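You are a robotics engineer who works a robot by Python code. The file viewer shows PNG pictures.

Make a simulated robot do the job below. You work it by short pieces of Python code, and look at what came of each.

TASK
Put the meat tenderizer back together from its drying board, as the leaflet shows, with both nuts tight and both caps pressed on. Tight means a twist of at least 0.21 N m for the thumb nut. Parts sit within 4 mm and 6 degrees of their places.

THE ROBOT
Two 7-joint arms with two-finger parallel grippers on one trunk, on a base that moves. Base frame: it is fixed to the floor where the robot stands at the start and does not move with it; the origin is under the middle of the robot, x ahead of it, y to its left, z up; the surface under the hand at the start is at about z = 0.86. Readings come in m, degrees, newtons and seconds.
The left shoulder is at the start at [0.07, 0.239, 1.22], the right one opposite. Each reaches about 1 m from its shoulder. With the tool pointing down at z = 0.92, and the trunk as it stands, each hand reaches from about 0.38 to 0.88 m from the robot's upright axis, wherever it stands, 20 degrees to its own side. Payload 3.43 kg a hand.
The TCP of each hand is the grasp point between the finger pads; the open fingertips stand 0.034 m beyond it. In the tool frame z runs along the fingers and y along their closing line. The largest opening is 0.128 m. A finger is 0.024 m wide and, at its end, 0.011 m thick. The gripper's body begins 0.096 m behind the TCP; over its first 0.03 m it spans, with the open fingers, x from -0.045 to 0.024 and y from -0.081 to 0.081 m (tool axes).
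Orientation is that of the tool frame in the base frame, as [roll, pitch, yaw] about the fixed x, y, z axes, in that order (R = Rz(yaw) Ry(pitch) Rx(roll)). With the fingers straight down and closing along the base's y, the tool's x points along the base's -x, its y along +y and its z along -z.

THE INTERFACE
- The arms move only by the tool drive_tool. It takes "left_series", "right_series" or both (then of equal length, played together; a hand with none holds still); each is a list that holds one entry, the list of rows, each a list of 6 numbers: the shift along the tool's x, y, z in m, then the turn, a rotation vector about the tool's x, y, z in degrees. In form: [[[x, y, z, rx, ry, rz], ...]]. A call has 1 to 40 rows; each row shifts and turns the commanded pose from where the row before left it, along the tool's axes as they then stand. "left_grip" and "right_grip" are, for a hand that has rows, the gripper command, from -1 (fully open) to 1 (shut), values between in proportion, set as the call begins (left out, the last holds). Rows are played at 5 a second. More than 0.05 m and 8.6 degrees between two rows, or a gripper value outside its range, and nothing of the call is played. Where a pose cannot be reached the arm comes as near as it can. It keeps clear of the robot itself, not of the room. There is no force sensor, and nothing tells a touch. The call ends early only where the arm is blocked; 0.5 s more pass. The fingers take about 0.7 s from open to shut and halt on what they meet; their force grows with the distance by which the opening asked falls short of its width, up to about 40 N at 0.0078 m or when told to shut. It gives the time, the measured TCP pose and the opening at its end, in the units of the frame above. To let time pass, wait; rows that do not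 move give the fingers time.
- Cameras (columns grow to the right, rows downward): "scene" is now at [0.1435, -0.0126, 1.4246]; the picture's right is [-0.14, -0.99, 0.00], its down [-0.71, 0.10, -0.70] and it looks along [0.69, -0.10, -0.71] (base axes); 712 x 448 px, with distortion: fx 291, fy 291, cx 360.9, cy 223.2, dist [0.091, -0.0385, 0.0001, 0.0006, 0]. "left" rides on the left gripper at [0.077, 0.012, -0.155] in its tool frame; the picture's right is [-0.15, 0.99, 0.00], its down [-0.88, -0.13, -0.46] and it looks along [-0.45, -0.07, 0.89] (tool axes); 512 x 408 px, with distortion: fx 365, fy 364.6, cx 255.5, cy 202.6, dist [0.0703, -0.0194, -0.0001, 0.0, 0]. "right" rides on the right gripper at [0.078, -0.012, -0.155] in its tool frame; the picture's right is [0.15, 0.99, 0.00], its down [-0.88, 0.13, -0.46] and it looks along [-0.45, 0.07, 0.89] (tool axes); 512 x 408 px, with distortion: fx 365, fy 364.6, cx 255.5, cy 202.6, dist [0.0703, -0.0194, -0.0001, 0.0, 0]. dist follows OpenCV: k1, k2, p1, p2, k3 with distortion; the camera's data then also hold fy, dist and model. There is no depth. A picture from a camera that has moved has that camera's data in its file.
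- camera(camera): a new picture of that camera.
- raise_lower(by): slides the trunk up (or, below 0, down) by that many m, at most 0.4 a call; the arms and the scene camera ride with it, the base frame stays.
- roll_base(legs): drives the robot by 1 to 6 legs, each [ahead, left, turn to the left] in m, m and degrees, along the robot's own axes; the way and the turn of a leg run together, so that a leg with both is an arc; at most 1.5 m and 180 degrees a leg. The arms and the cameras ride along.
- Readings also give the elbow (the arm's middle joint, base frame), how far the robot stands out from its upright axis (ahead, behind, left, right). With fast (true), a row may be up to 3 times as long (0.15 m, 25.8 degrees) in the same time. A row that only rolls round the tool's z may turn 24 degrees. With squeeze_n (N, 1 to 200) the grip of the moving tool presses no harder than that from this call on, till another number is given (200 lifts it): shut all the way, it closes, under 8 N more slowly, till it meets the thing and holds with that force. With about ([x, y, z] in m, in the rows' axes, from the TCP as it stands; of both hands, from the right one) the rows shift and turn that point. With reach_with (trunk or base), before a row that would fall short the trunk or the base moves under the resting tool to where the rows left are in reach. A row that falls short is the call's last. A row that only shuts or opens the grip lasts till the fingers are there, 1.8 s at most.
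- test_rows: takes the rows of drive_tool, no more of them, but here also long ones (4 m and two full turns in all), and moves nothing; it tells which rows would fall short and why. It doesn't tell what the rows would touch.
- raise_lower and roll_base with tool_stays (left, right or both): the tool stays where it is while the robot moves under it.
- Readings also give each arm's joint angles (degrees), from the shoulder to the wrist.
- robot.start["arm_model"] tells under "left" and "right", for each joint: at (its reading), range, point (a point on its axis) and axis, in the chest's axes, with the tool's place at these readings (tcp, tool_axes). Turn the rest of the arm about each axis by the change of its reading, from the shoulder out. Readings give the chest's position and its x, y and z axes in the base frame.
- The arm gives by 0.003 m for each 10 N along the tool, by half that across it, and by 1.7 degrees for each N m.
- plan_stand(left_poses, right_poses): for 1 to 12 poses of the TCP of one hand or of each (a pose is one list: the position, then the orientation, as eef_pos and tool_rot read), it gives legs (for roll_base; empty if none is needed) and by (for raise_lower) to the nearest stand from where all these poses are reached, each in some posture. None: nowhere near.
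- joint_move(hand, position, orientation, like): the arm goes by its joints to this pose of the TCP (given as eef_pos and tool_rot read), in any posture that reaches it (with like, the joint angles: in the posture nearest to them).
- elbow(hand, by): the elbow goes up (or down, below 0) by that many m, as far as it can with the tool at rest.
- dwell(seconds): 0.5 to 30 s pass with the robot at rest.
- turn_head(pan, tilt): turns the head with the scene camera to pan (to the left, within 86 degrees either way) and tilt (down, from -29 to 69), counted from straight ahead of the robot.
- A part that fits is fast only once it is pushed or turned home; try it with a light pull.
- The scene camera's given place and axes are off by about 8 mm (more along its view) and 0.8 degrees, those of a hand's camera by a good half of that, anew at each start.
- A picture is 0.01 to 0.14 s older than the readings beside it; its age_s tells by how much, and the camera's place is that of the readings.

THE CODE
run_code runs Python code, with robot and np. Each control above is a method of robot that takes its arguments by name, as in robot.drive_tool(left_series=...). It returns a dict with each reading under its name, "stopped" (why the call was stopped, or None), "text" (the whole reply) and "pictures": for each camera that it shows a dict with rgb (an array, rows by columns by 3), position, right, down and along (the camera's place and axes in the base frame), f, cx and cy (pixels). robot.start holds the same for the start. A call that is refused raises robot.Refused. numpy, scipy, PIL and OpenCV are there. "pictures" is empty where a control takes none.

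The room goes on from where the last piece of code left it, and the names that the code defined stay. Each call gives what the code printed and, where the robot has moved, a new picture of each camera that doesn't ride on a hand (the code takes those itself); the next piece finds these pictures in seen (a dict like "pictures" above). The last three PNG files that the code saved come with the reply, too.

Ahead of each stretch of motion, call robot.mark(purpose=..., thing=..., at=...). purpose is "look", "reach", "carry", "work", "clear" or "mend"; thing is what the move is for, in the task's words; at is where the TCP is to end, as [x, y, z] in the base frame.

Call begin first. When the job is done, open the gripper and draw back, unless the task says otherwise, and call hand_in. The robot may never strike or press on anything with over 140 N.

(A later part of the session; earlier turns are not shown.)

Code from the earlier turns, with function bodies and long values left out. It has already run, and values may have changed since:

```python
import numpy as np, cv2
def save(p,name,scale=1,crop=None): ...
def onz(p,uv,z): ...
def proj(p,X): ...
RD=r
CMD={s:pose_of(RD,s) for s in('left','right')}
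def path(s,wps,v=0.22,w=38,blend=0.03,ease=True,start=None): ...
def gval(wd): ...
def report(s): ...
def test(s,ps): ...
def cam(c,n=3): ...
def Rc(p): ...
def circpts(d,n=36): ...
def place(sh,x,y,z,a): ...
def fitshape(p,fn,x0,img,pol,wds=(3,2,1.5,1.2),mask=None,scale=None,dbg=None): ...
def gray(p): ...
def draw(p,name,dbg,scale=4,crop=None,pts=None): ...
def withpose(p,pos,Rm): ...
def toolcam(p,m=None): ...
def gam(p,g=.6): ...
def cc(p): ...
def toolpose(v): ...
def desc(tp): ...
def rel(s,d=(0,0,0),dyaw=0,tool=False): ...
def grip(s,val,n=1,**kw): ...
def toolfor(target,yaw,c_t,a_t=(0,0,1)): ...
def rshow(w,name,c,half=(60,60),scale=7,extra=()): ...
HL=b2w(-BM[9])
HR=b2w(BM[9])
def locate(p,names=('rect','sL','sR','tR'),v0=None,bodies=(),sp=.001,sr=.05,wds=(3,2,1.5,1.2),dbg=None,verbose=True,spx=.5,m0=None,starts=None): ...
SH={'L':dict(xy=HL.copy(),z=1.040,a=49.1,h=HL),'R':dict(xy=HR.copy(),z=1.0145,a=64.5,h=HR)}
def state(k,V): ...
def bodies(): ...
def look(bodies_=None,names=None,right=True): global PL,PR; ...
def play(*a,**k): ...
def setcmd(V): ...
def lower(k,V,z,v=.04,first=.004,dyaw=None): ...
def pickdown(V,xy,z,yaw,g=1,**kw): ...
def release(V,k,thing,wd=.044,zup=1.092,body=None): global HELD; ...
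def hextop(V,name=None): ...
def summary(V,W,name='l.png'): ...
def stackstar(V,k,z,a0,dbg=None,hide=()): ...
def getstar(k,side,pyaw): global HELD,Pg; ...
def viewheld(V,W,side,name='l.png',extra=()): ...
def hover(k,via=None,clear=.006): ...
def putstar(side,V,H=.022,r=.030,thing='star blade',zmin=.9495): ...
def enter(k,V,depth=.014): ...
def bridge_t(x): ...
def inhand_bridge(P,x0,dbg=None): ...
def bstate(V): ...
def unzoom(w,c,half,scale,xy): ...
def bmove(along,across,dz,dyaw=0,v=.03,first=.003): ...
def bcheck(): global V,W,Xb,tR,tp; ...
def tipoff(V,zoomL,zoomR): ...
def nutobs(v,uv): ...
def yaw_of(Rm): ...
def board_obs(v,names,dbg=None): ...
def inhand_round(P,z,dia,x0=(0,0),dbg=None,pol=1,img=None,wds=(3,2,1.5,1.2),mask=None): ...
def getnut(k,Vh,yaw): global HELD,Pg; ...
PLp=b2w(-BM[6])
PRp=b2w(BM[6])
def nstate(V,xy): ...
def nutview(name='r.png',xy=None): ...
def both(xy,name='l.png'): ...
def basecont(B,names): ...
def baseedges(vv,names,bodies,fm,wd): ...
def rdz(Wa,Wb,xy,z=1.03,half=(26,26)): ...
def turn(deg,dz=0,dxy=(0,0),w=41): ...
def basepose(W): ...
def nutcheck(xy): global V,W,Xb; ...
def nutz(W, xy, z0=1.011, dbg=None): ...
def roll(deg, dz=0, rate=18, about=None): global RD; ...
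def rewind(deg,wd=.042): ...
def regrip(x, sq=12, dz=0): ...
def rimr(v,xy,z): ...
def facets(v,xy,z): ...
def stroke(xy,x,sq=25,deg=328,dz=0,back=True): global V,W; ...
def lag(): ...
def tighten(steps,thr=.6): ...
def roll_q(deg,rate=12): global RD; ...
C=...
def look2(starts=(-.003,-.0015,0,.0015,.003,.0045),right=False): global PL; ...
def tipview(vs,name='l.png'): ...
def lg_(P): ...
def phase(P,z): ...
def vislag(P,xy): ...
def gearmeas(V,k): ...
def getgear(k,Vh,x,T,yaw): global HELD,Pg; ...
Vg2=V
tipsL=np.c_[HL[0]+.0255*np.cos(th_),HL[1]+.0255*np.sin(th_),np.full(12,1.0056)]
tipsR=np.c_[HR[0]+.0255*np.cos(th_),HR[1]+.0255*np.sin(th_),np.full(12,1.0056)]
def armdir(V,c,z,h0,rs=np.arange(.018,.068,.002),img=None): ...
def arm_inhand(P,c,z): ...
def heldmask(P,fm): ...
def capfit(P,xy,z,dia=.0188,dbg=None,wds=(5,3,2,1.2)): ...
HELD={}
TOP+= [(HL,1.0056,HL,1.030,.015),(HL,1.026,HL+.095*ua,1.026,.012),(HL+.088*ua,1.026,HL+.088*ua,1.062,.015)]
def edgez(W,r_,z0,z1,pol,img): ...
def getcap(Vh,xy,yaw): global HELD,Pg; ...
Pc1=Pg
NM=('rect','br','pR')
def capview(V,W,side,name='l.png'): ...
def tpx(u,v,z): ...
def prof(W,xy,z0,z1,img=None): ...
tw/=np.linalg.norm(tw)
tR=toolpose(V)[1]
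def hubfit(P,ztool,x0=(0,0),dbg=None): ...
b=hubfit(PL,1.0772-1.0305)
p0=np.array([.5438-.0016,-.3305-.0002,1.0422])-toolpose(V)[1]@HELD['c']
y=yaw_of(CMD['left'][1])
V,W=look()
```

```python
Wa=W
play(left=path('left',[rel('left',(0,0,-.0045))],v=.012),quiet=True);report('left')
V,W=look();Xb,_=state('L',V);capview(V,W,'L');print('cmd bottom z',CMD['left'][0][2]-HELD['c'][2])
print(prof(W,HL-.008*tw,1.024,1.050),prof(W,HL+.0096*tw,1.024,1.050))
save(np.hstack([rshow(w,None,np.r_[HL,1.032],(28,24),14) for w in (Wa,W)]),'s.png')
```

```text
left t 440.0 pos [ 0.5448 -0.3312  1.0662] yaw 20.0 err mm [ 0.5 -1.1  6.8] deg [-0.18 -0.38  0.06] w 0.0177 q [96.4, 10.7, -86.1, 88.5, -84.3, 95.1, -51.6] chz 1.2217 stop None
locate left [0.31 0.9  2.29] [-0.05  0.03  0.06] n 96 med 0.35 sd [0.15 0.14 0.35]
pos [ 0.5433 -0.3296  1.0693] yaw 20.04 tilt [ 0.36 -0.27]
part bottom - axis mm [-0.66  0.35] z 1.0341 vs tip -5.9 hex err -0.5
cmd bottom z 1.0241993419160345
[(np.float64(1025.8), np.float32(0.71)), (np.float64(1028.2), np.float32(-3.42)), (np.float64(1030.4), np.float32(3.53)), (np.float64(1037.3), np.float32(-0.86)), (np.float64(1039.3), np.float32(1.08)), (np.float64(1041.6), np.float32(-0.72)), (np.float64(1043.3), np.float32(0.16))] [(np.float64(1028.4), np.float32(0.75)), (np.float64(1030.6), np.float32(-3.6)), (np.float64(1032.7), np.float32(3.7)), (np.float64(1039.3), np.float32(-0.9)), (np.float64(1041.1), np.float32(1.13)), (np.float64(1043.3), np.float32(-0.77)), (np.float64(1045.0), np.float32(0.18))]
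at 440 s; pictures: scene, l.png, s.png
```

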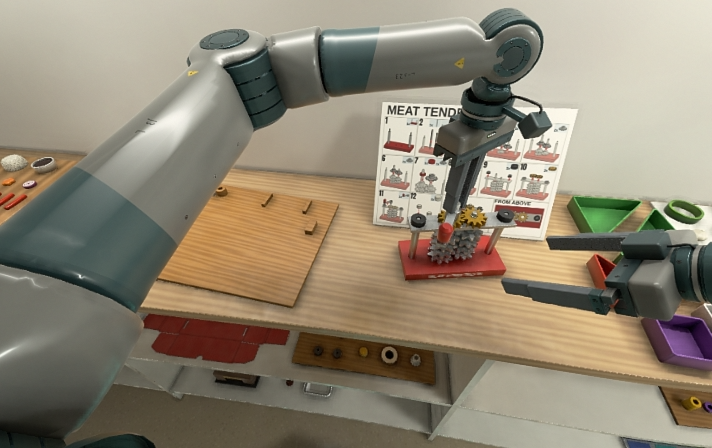

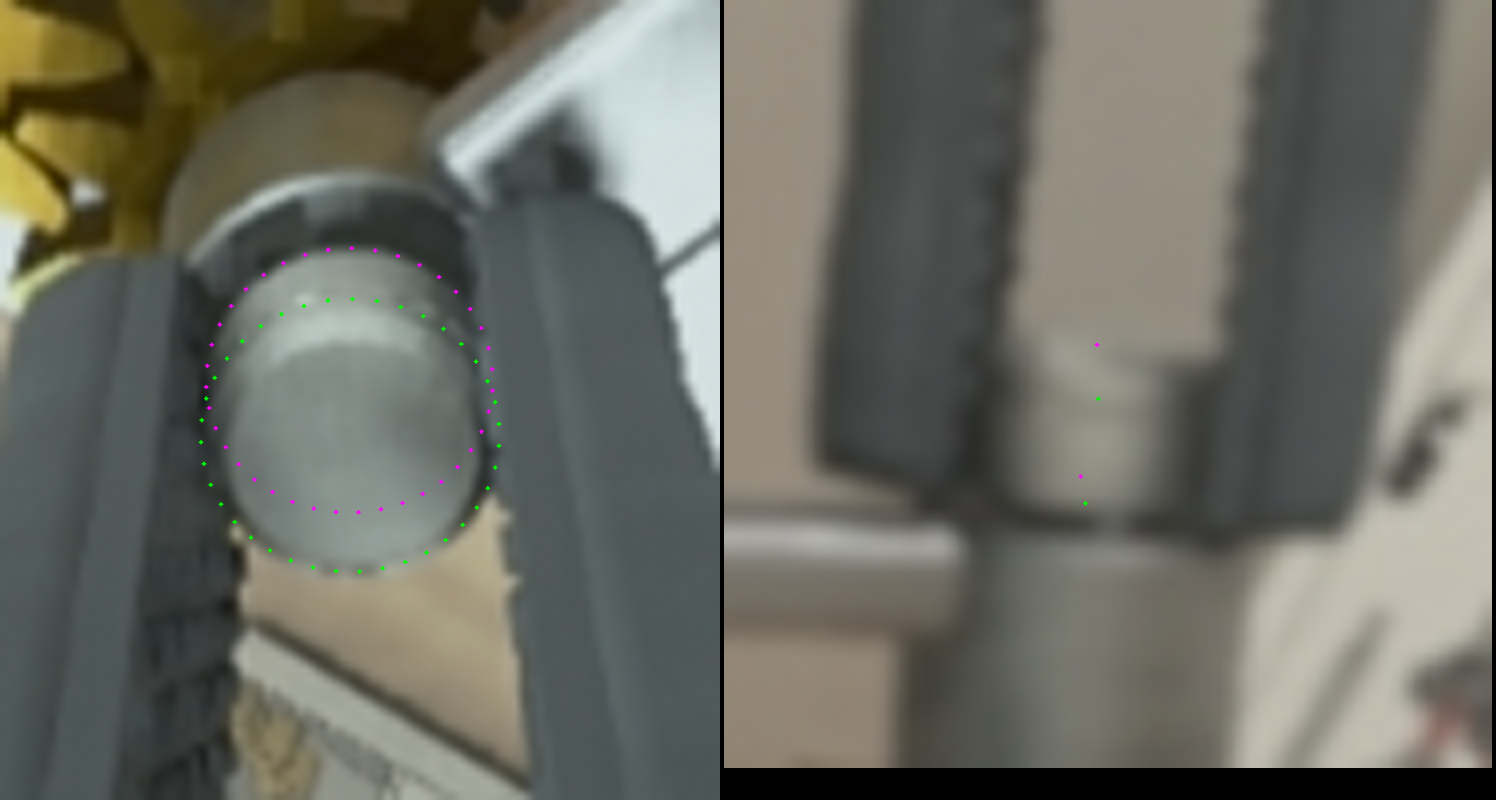

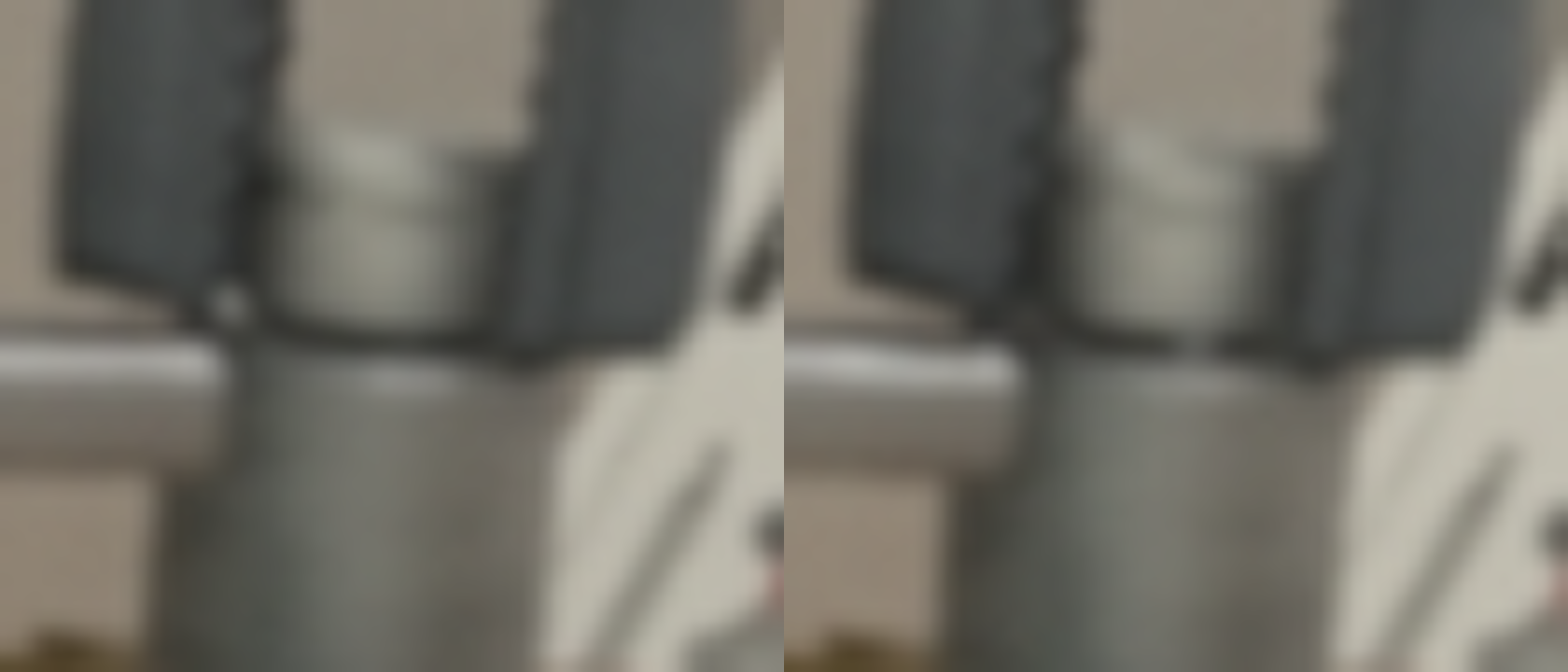

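```python
Wb=W
play(left=path('left',[rel('left',(0,0,.0068+.0025))],v=.015),quiet=True);report('left')
V,W=look();Xb,_=state('L',V);capview(V,W,'L');print('cmd bottom z',CMD['left'][0][2]-HELD['c'][2])
print(prof(W,HL-.008*tw,1.024,1.050),prof(W,HL+.0096*tw,1.024,1.050))
save(np.hstack([rshow(w,None,np.r_[HL,1.018],(36,40),12) for w in (Wb,W)]),'s.png')
```

```text
left t 441.4 pos [ 0.5452 -0.331   1.0665] yaw 19.9 err mm [ 0.9 -0.9 -2.2] deg [ 0.1  -0.28 -0.04] w 0.0177 q [96.5, 10.7, -86.1, 88.7, -84.1, 95.2, -51.5] chz 1.2207 stop None
locate left [ 0.79  0.93 -1.02] [-0.02 -0.06 -0.  ] n 83 med 0.3 sd [0.14 0.13 0.31]
pos [ 0.5455 -0.3299  1.067 ] yaw 19.81 tilt [0.23 0.06]
part bottom - axis mm [1.4  0.34] z 1.0318 vs tip -8.2 hex err -0.7
cmd bottom z 1.0334993419160345
[(np.float64(1026.4), np.float32(1.49)), (np.float64(1028.7), np.float32(-5.23)), (np.float64(1030.8), np.float32(3.94)), (np.float64(1034.3), np.float32(0.42)), (np.float64(1038.1), np.float32(-0.56)), (np.float64(1039.8), np.float32(1.06)), (np.float64(1040.9), np.float32(1.15)), (np.float64(1043.2), np.float32(-1.85))] [(np.float64(1028.9), np.float32(1.57)), (np.float64(1031.1), np.float32(-5.51)), (np.float64(1033.0), np.float32(4.15)), (np.float64(1036.4), np.float32(0.44)), (np.float64(1040.0), np.float32(-0.59)), (np.float64(1041.6), np.float32(1.11)), (np.float64(1042.6), np.float32(1.22)), (np.float64(1044.8), np.float32(-1.95))]
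at 441 s; pictures: scene, l.png, s.png
```

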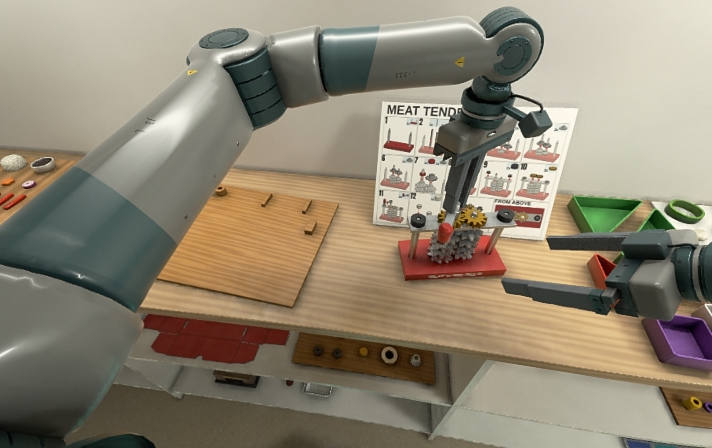

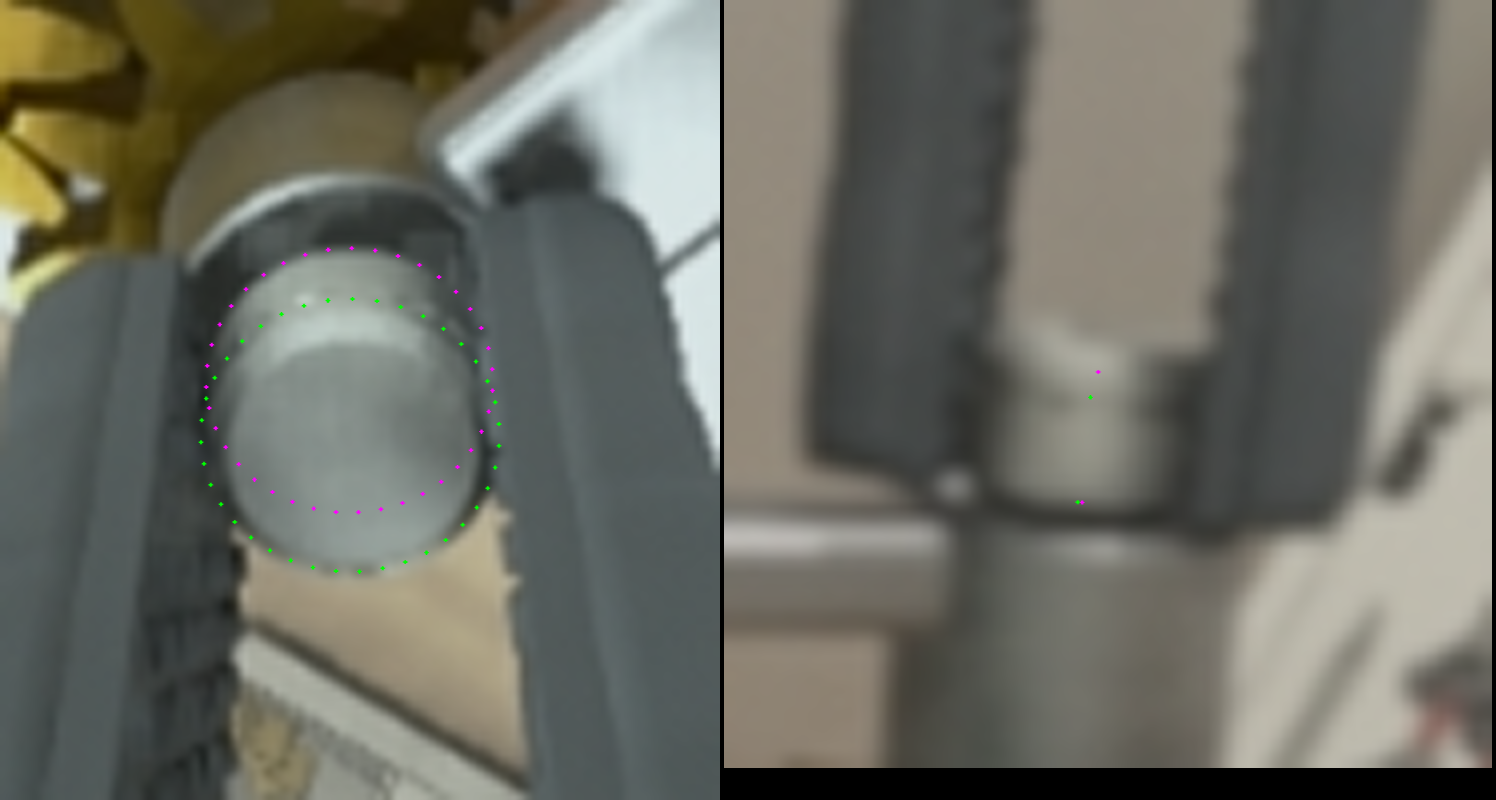

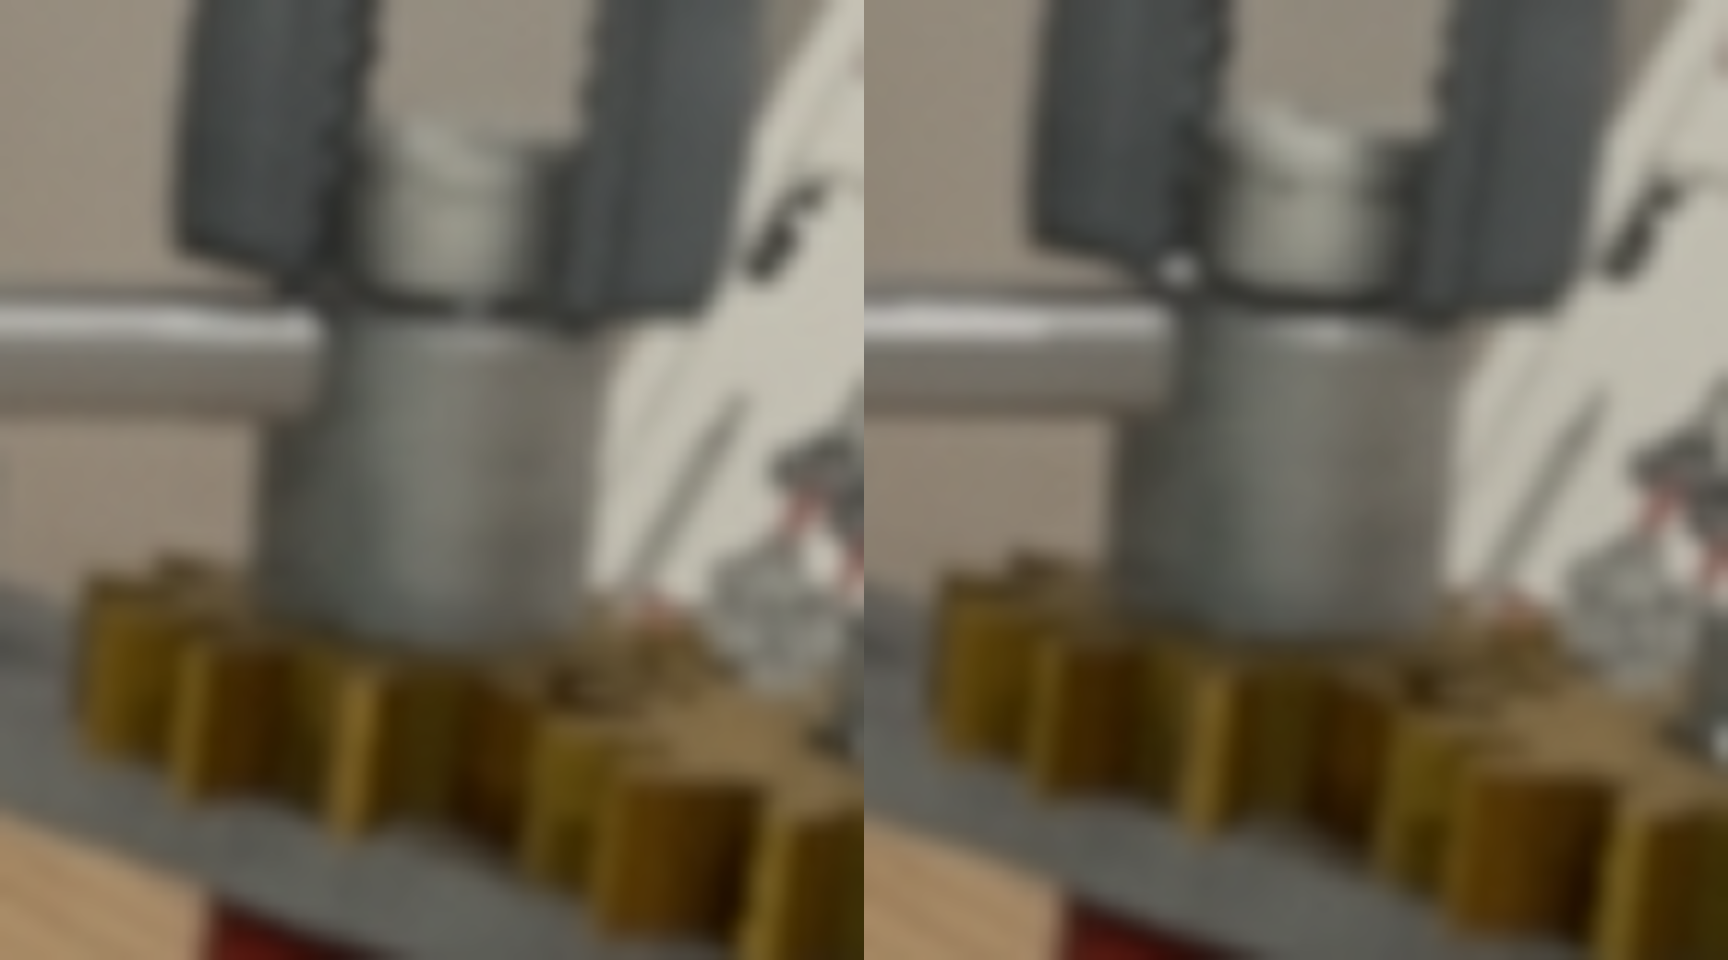

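```python
robot.mark(purpose='clear',thing='cap',at=[float(HL[0]),float(HL[1]),1.10])
play(left=path('left',[rel('left',(0,0,-.003))],v=.015),quiet=True)
grip('left',gval(.050),2,quiet=True);HELD={};NOSYNC=False
TOP.append((HL,1.030,HL,1.044,.011))
V,W=look();setcmd(V);Vc1,Wc1=V,W
print(prof(W,HL-.008*tw,1.024,1.050))
p0=CMD['left'][0];y0=yaw_of(CMD['left'][1]);yaw=61.2;mid=np.array([.9390,.1995])
robot.mark(purpose='reach',thing='cap',at=[float(mid[0]),float(mid[1]),.9035])
wg=[([p0[0],p0[1],1.103],y0),(np.r_[HL+[.05,.09],1.103],y0+(yaw-y0)*.2),(np.r_[mid,1.0],yaw),(np.r_[mid,.945],yaw)]
ps=path('left',wg,v=[.14,.22,.22,.12]);test('left',ps+path('left',[(np.r_[mid,.9035],yaw)],start=ps[-1]))
play(left=ps,quiet=True);report('left')
P=cam('left');Vh=cc(P);print(desc(toolpose(Vh)))
PR=cam('right');W0=withpose(PR,W['position'],Rc(W))
a=draw(gam(Vh,.9),None,[],5,(165,60,345,260));b=rshow(W0,None,np.r_[HL+[-.005,-.01],1.02],(60,55),8)
H=max(a.shape[0],b.shape[0]);save(np.hstack([np.pad(q,((0,H-q.shape[0]),(0,4),(0,0))) for q in(a,b)]),'l.png')
```

```text
locate left [ 1.47  0.18 -0.74] [-0.03 -0.04  0.01] n 85 med 0.31 sd [0.14 0.15 0.4 ]
pos [ 0.5451 -0.33    1.0638] yaw 19.86 tilt [0.24 0.06]
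[(np.float64(1026.5), np.float32(1.6)), (np.float64(1028.6), np.float32(-4.61)), (np.float64(1030.7), np.float32(3.48)), (np.float64(1034.2), np.float32(0.49)), (np.float64(1037.9), np.float32(-0.9)), (np.float64(1040.6), np.float32(1.9)), (np.float64(1044.8), np.float32(-2.77))]
every row is in reach
left t 448.1 pos [0.9398 0.1996 0.9452] yaw 61.0 err mm [0.8 0.1 0.2] deg [-0.   -0.   -0.15] w 0.0506 q [84.6, 55.9, -86.6, 53.9, -91.8, 87.3, -90.8] chz 1.2239 stop None
pos [0.9403 0.199  0.9437] yaw 60.85 tilt [-0.2  -0.02]
at 448 s; pictures: scene, l.png
```

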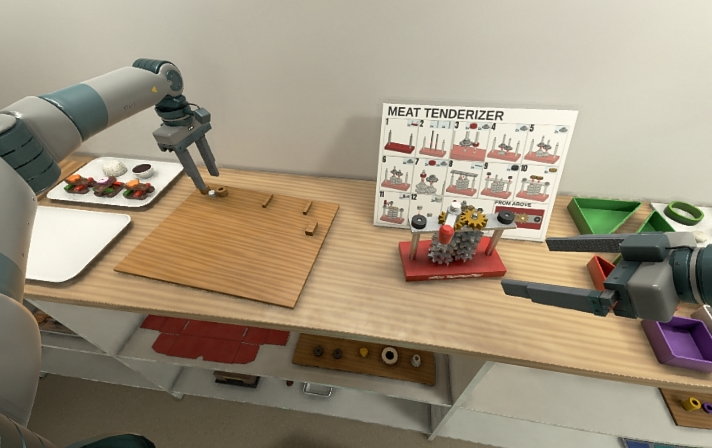

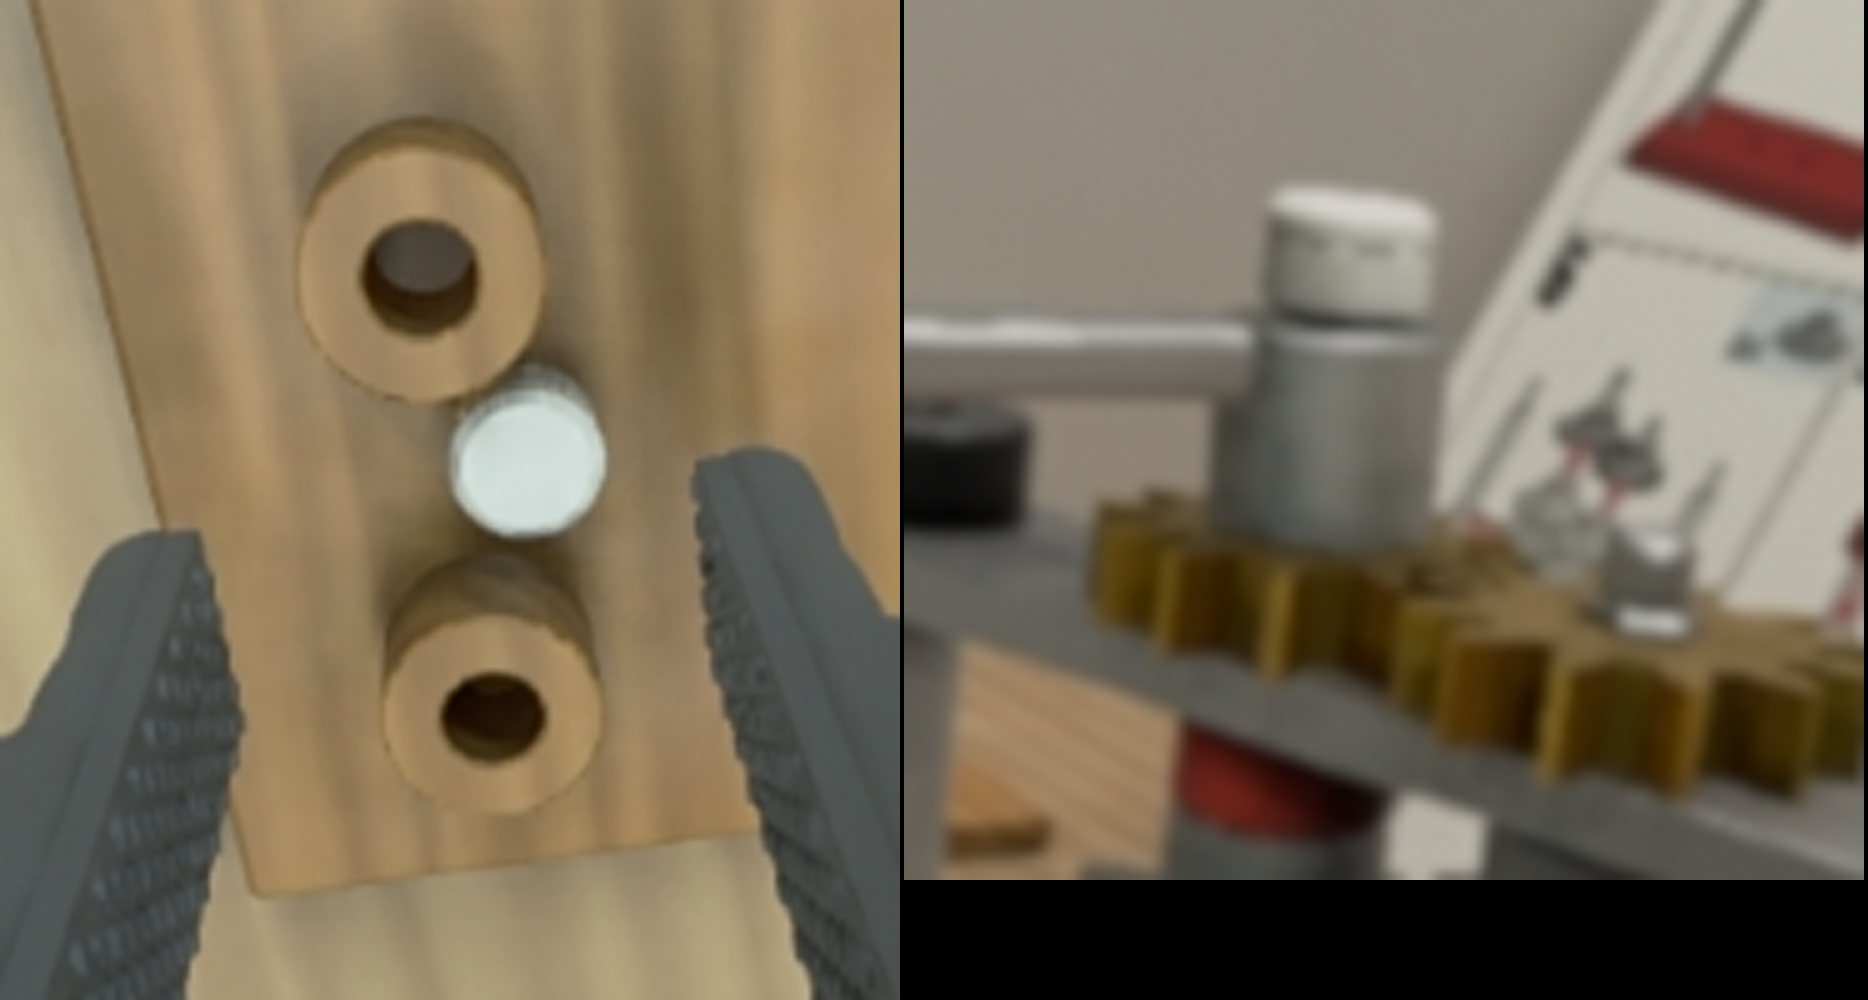

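```python
def px(u,v): return np.array([[165+u/5-.5,60+v/5-.5]])
for zt in (.885,.887,.889):
    print('z',zt)
    for nm,(c,l,r_,nb) in dict(A=((420,277),(299,275),(544,265),(420,115)),B=((493,717),(384,718),(602,705),(495,553))).items():
        X=np.ravel(onz(Vh,px(*c),zt));d=[];f=fitshape(Vh,lambda y:place(circpts(y[2],30),y[0],y[1],zt,0),[X[0],X[1],.014],gray(Vh),1,wds=(3,2,1.2),scale=1e-3)
        R_=np.linalg.norm(np.ravel(onz(Vh,px(*l),zt))-np.ravel(onz(Vh,px(*r_),zt)))/2
        print(nm,f[0].round(4),'R %.4f'%R_,'near bottom edge dist %.4f'%np.linalg.norm(np.ravel(onz(Vh,px(*nb),.867))[:2]-f[0][:2]))
d=[];r=capfit(Vh,np.ravel(onz(Vh,px(528,462),.8775))[:2],.8775,dbg=d);print(r)
print(desc(toolpose(Vh)),RD['left_eef_pos'])
```

```text
z 0.885
A [0.9265 0.1741 0.0132] R 0.0136 near bottom edge dist 0.0145
B [0.9533 0.2231 0.013 ] R 0.0137 near bottom edge dist 0.0151
z 0.887
A [0.9262 0.1737 0.0131] R 0.0135 near bottom edge dist 0.0140
B [0.9528 0.2222 0.0129] R 0.0135 near bottom edge dist 0.0141
z 0.889
A [0.9259 0.1734 0.0129] R 0.0134 near bottom edge dist 0.0135
B [0.9522 0.2214 0.0127] R 0.0134 near bottom edge dist 0.0131
(array([0.9313, 0.201 , 0.0188]), 0.11355635664208234, np.float64(1.0))
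pos [0.9403 0.199  0.9437] yaw 60.85 tilt [-0.2  -0.02] [0.9398, 0.1996, 0.9452]
at 448 s; pictures: none, as the robot has not moved
```

```python
Vh2=withpose(Vh,Vh['position']+[0,0,.0014],Rc(Vh))
def sockets(V,A0,B0):
    out=[]
    for X in (A0,B0):
        f=fitshape(V,lambda y:place(circpts(y[2],30),y[0],y[1],.888,0),[X[0],X[1],.013],gray(V),1,wds=(5,3,2,1.2),scale=1e-3);out.append(f[0][:2]);print('socket',f[0].round(4),round(f[1],2))
    return out
A_,B_=sockets(Vh2,(.926,.1735),(.9525,.2218));mid=(A_+B_)/2;ul=(B_-A_)/np.linalg.norm(B_-A_);un=np.array([-ul[1],ul[0]])
c2=capfit(Vh2,(.9313,.201),.8775)[0];print(c2,(c2[:2]-mid)@ul,(c2[:2]-mid)@un)
tgt=mid+.0048*un-.0003*ul;setcmd(Vh2);p0=CMD['left'][0];yaw=np.degrees(np.arctan2(ul[1],ul[0]))+yaw_of(CMD['left'][1])-yaw_of(toolpose(Vh2)[1])
play(left=path('left',[(np.r_[tgt,p0[2]-.016],yaw),(np.r_[tgt,.9035],yaw)],v=[.08,.06]),quiet=True);report('left')
Pq=cam('left');t=toolcam(Pq);zg=.904
d=[];xq=inhand_round(Pq,zg-.8775,.019,x0=(0,.004),dbg=d,pol=-1,img=Pq['f32'][...,2],wds=(6,3,2,1.2))
for x0 in ((.0275,-.0048),(-.0275,-.0048)): inhand_round(Pq,zg-.888,.013,x0=x0,dbg=d,wds=(6,3,2,1.2))
save(draw(gam(Pq,.9),None,d,5,(165,80,345,280)),'l.png')
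```

```text
socket [0.9263 0.1738 0.0131] 0.18
socket [0.9529 0.2224 0.0129] 0.12
[0.9316 0.2015 0.0189] -0.0009148031355900219 0.008654787314517976
left t 449.5 pos [0.9358 0.2    0.9031] yaw 61.5 err mm [ 0.6 -0.2 -0.4] deg [-0.13  0.24 -0.08] w 0.0506 q [80.6, 56.0, -86.6, 54.4, -91.6, 83.4, -90.0] chz 1.2239 stop None
in hand round [ 0.22  3.5  18.86] res 0.13
in hand round [27.12 -5.02 13.09] res 0.12
in hand round [-28.46  -5.06  12.9 ] res 0.10
at 449 s; pictures: scene, l.png
```

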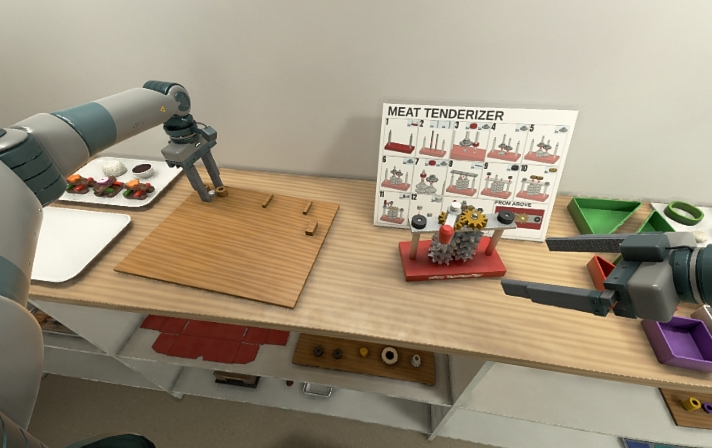

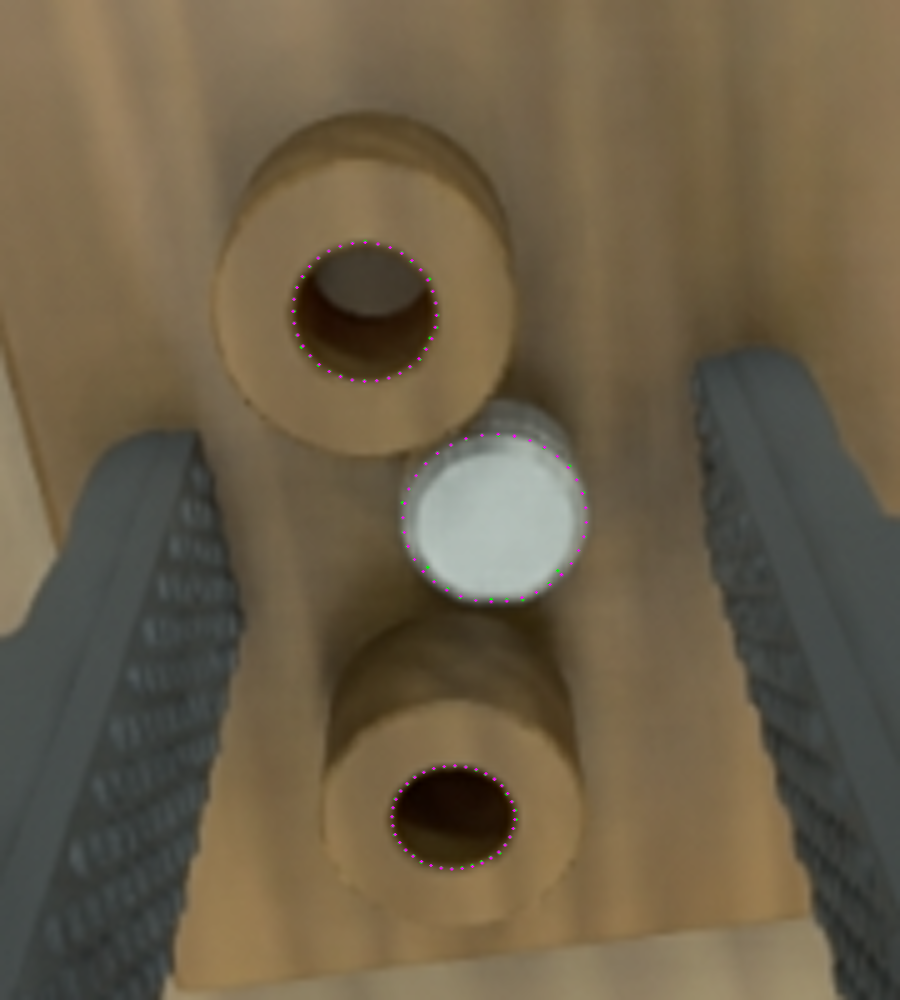

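```python
grip('left',1);print(RD['left_gripper_width'])
Pg=cam('left');Pc2=Pg;d=[];zg=.9037
x=inhand_round(Pg,zg-.8775,.019,dbg=d,pol=-1,img=Pg['f32'][...,2])
for x0 in ((.0275,-.0048),(-.0275,-.0048)): inhand_round(Pg,zg-.888,.013,x0=x0,dbg=d,wds=(6,3,2,1.2))
t=toolcam(Pg);c=np.array([x[0],x[1],zg-.867])
dbg=[(proj(t,C(c[:2],c[2],.0192)),proj(t,C(c[:2],c[2]-.0105,.0192)))]
save(np.hstack([draw(gam(Pg,.9),None,dbg,8,(213,130,303,230)),draw(gam(Pc1,.9),None,[],8,(213,130,303,230))]),'l.png')
```

```text
left t 450.2 pos [0.9361 0.2002 0.9038] yaw 61.4 err mm [0.9 0.  0.3] deg [-0.1  -0.34 -0.18] w 0.0178 q [80.6, 56.2, -86.6, 55.0, -91.8, 83.0, -89.7] chz 1.2239 stop None
0.0178
in hand round [-0.27 -0.15 18.81] res 0.22
in hand round [26.45 -4.37 13.2 ] res 0.15
in hand round [-29.09  -4.51  12.91] res 0.16
at 450 s; pictures: scene, l.png
```

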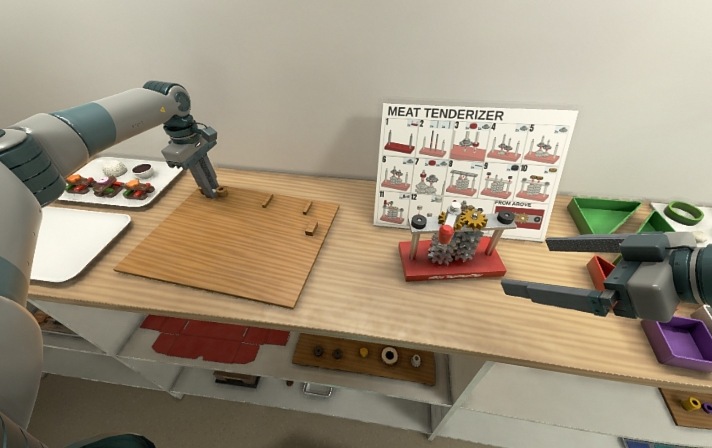

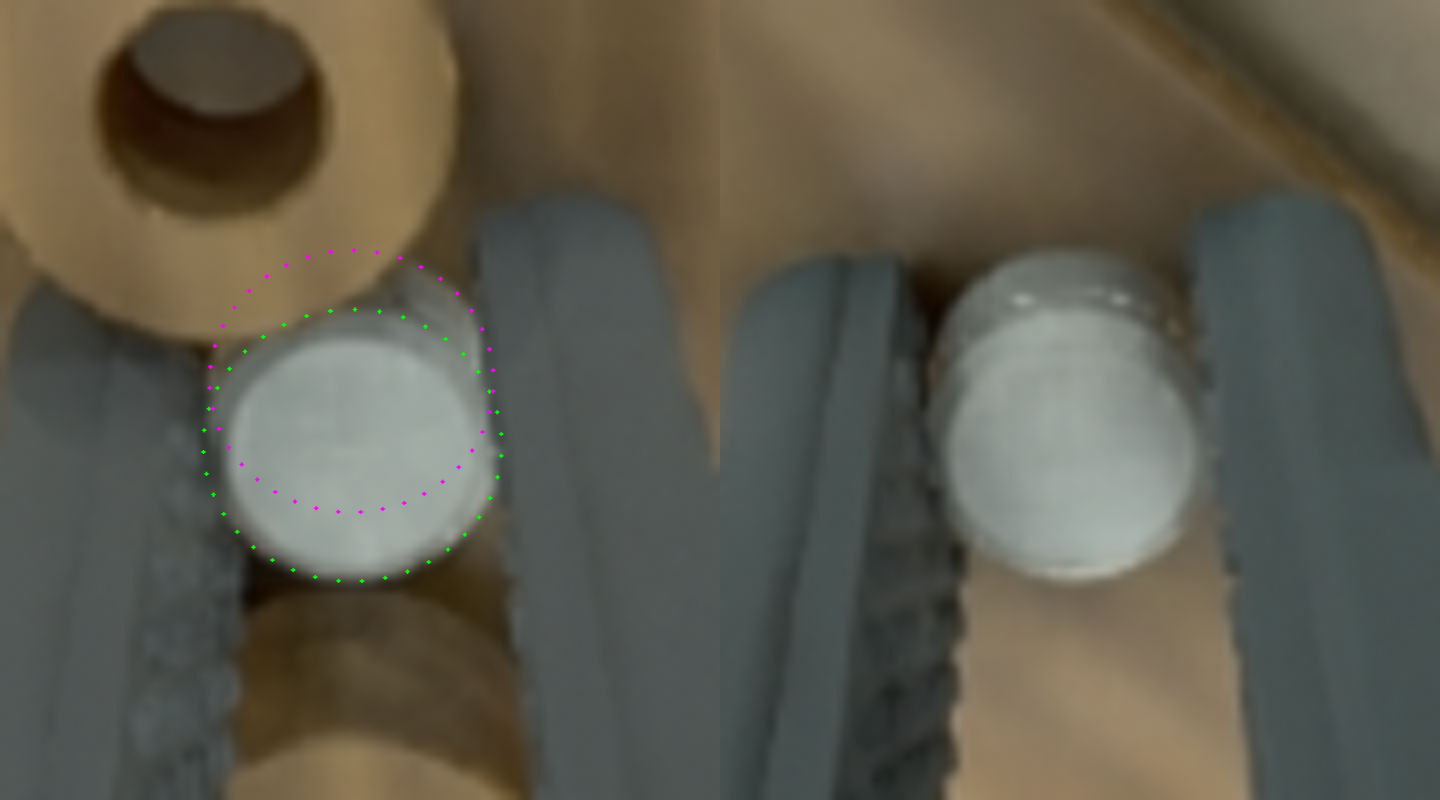

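```python
HELD=dict(c=np.array([-.0002,-.0001,.0366]),a=0,r=.011,h=.012,H=.012,zd=.0366,yaw=45)
robot.mark(purpose='carry',thing='cap',at=[float(HR[0]),float(HR[1]),1.042])
g=toolfor(np.r_[SH['R']['xy'],SH['R']['z']+.006]+[.001,.0005,-.001],45,HELD['c']);zs=1.096
ps=path('left',[rel('left',(0,0,.06)),(np.r_[HL+[.04,.09],zs],48),(np.r_[g[0][:2],zs-.003],45),g],v=[.11,.22,.16,.06]);test('left',ps)
play(left=ps,quiet=True);report('left')
NM=('rect','br')
V,W=look();Xb,_=state('R',V);capview(V,W,'R');save(draw(gam(V,.8),None,V['dbg'],3,(0,0,512,300)),'s.png')
twR=(W['position'][:2]-HR);twR/=np.linalg.norm(twR)
for nm,xy in (('near rim',Xb[:2]+.0096*twR),('far top',Xb[:2]-.008*twR),('tip far',HR-.0035*twR)):
    print(nm,prof(W,xy,1.000,1.040))
```

```text
every row is in reach
left t 456.3 pos [ 0.5352 -0.3743  1.0566] yaw 45.0 err mm [-1.1  0.2  0.5] deg [-0.    0.21 -0.  ] w 0.0178 q [94.6, 4.5, -85.2, 80.3, -86.3, 95.7, -28.5] chz 1.2206 stop None
locate left [ 0.36 -0.36  1.28] [-0.01  0.07  0.04] n 73 med 0.33 sd [0.13 0.22 0.31]
pos [ 0.5354 -0.3763  1.0578] yaw 45.05 tilt [-0.29 -0.  ]
part bottom - axis mm [-0.1  -1.24] z 1.0212 vs tip 6.7 hex err 10.8
near rim [(np.float64(1000.3), np.float32(0.23)), (np.float64(1004.2), np.float32(1.33)), (np.float64(1007.7), np.float32(5.62)), (np.float64(1010.1), np.float32(-6.26)), (np.float64(1011.9), np.float32(0.25)), (np.float64(1013.0), np.float32(-0.29)), (np.float64(1014.9), np.float32(2.38)), (np.float64(1017.8), np.float32(-1.74)), (np.float64(1019.5), np.float32(2.48)), (np.float64(1023.0), np.float32(0.16)), (np.float64(1025.0), np.float32(0.31)), (np.float64(1026.7), np.float32(-0.6)), (np.float64(1029.0), np.float32(2.28)), (np.float64(1031.4), np.float32(-1.71)), (np.float64(1033.3), np.float32(1.68))]
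far top [(np.float64(1003.8), np.float32(5.31)), (np.float64(1006.3), np.float32(-5.93)), (np.float64(1008.2), np.float32(0.24)), (np.float64(1009.4), np.float32(-0.27)), (np.float64(1011.4), np.float32(2.28)), (np.float64(1014.5), np.float32(-1.66)), (np.float64(1016.2), np.float32(2.3)), (np.float64(1022.0), np.float32(0.28)), (np.float64(1023.8), np.float32(-0.56)), (np.float64(1026.3), np.float32(2.18)), (np.float64(1028.8), np.float32(-1.59)), (np.float64(1030.9), np.float32(1.58))]
tip far [(np.float64(1001.0), np.float32(1.32)), (np.float64(1004.7), np.float32(5.27)), (np.float64(1007.2), np.float32(-5.93)), (np.float64(1009.2), np.float32(0.23)), (np.float64(1010.3), np.float32(-0.3)), (np.float64(1012.3), np.float32(2.03)), (np.float64(1015.5), np.float32(-1.35)), (np.float64(1017.2), np.float32(1.53)), (np.float64(1021.5), np.float32(0.18)), (np.float64(1023.8), np.float32(-1.16)), (np.float64(1026.9), np.float32(2.85)), (np.float64(1029.3), np.float32(-1.15)), (np.float64(1031.3), np.float32(1.5)), (np.float64(1036.4), np.float32(-0.17))]
at 456 s; pictures: scene, l.png, s.png
```

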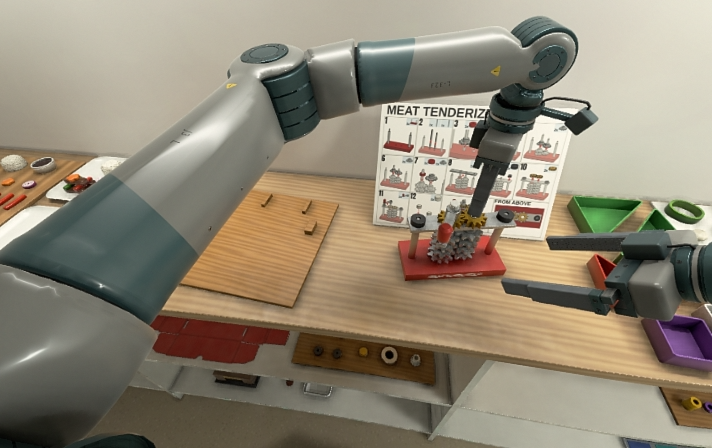

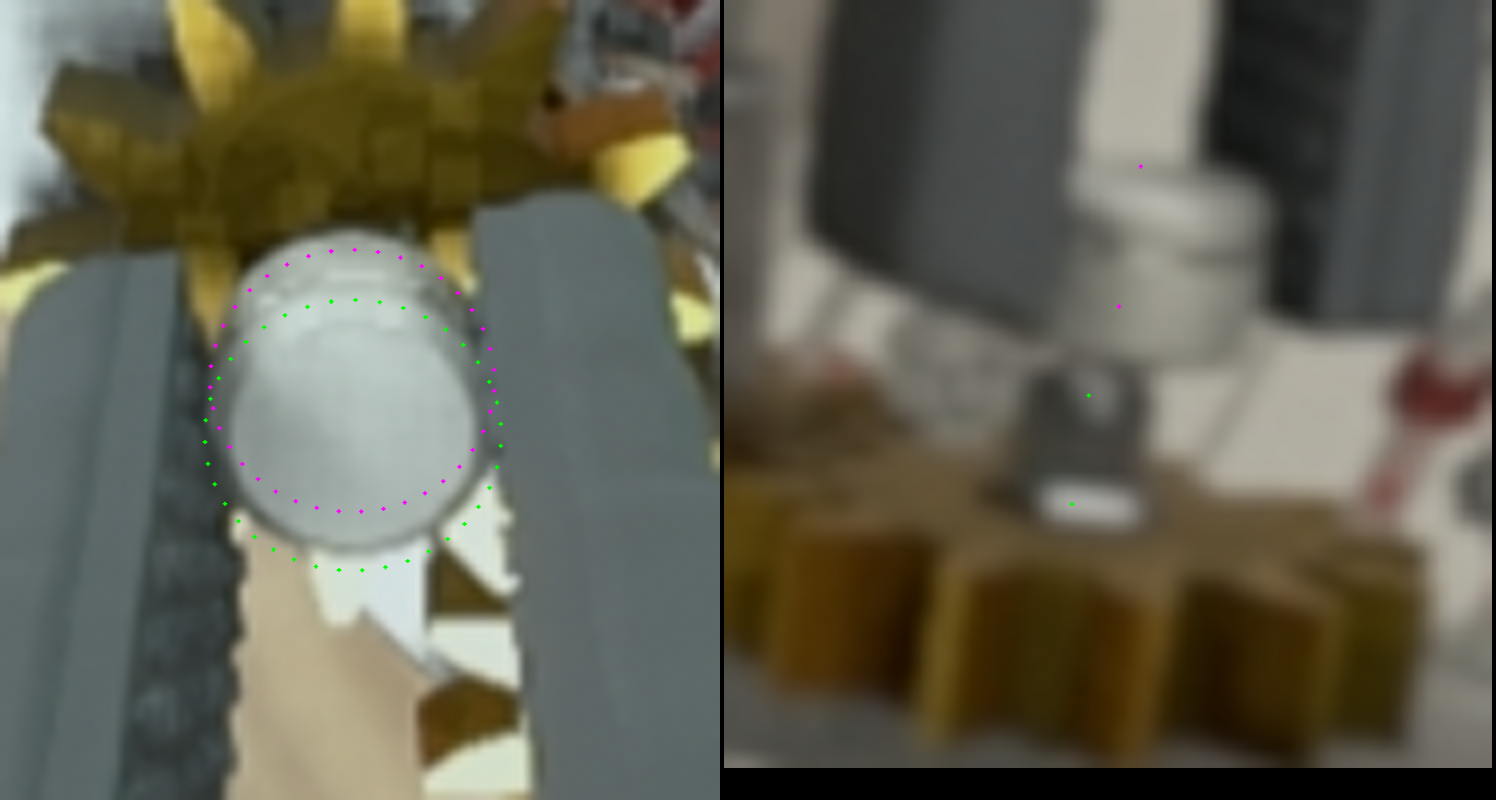

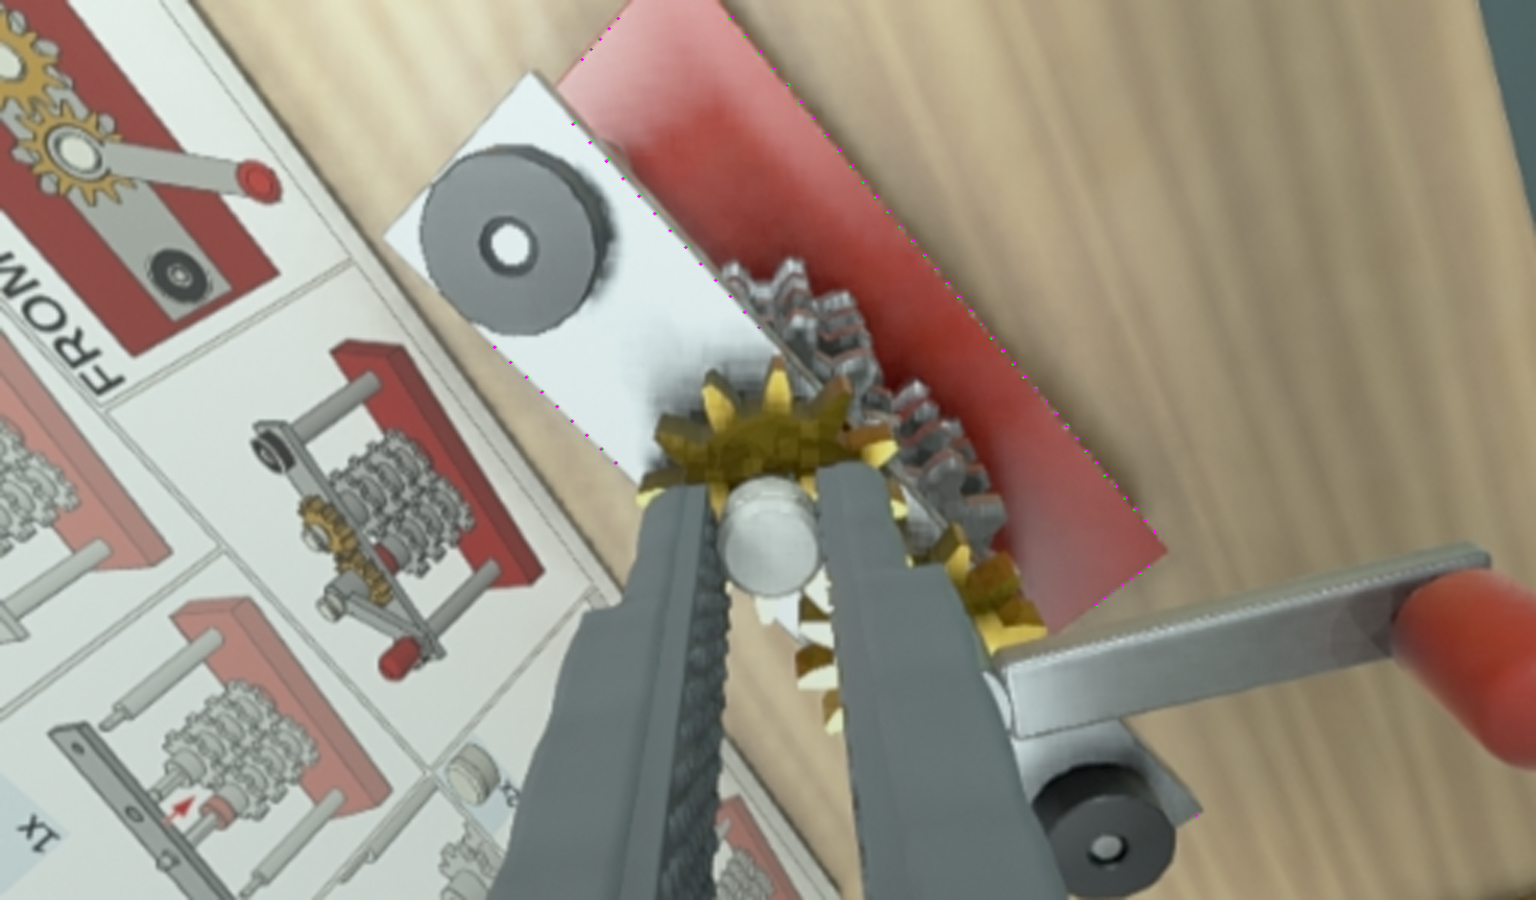

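```python
t=toolcam(V)
for zb in (.0355,.0363,.037):
    nb=tpx(213+352/8-.5,130+229/8-.5,zb);ft=tpx(213+352/8-.5,130+554/8-.5,zb-.0105)
    print(zb,'near bottom -R %.2f'%((nb[0]-.0096)*1e3),'far shoulder +R %.2f'%((ft[0]+.0096)*1e3),nb[1]*1e3)
HELD['c']=np.array([.0013,-.0001,.0363])
def studs(V):
    o=[]
    for xy in (PRp,PLp):
        f=fitshape(V,lambda y:place(circpts(y[2],24),y[0],y[1],1.0076,0),[xy[0],xy[1],.0098],gray(V),1,wds=(3,2,1.2),scale=1e-3)
        g=fitshape(V,lambda y:place(circpts(y[2],24),y[0],y[1],1.0063,0),[xy[0],xy[1],.0066],gray(V),-1,wds=(2,1.5,1.2),scale=1e-3)
        if g is not None: print('stud off',((g[0][:2]-xy)*1e3).round(2),'dia',round(g[0][2]*1e3,2),round(g[1],2));o.append((np.r_[xy,1.0063],proj(V,np.r_[g[0][:2],1.0063]),'s'))
    return o
print('ref (gear 2 release)');studs(Vg2);print('ref cap1 release');studs(Vc1);print('now');o=studs(V)
state('R',V)
for dz in (0,-.0015):
    v=withpose(V,V['position']+[0,0,dz],Rc(V));print(dz);studs(v)
save(draw(gam(V,.8),None,[(proj(V,tipsR),proj(V,tipsL))],8,(205,110,355,250)),'l.png')
```

```text
0.0355 near bottom -R 1.54 far shoulder +R 2.41 1.5283004828779856
0.0363 near bottom -R 1.25 far shoulder +R 2.02 1.4900895643765542
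0.037 near bottom -R 0.99 far shoulder +R 1.67 1.4566550106878025
ref (gear 2 release)
stud off [0.13 0.33] dia 6.18 0.12
stud off [2.75 3.15] dia 15.56 0.07
ref cap1 release
stud off [1.18 1.38] dia 6.14 0.07
now
stud off [ 0.77 -0.19] dia 6.28 0.11
stud off [0.87 0.2 ] dia 6.24 0.04
part bottom - axis mm [-1.16 -2.3 ] z 1.0215 vs tip 7.0 hex err 10.8
0
stud off [ 0.77 -0.19] dia 6.28 0.11
stud off [0.87 0.2 ] dia 6.24 0.04
-0.0015
stud off [ 0.39 -0.06] dia 6.24 0.11
stud off [ 0.24 -1.  ] dia 6.19 0.04
at 456 s; pictures: l.png
```

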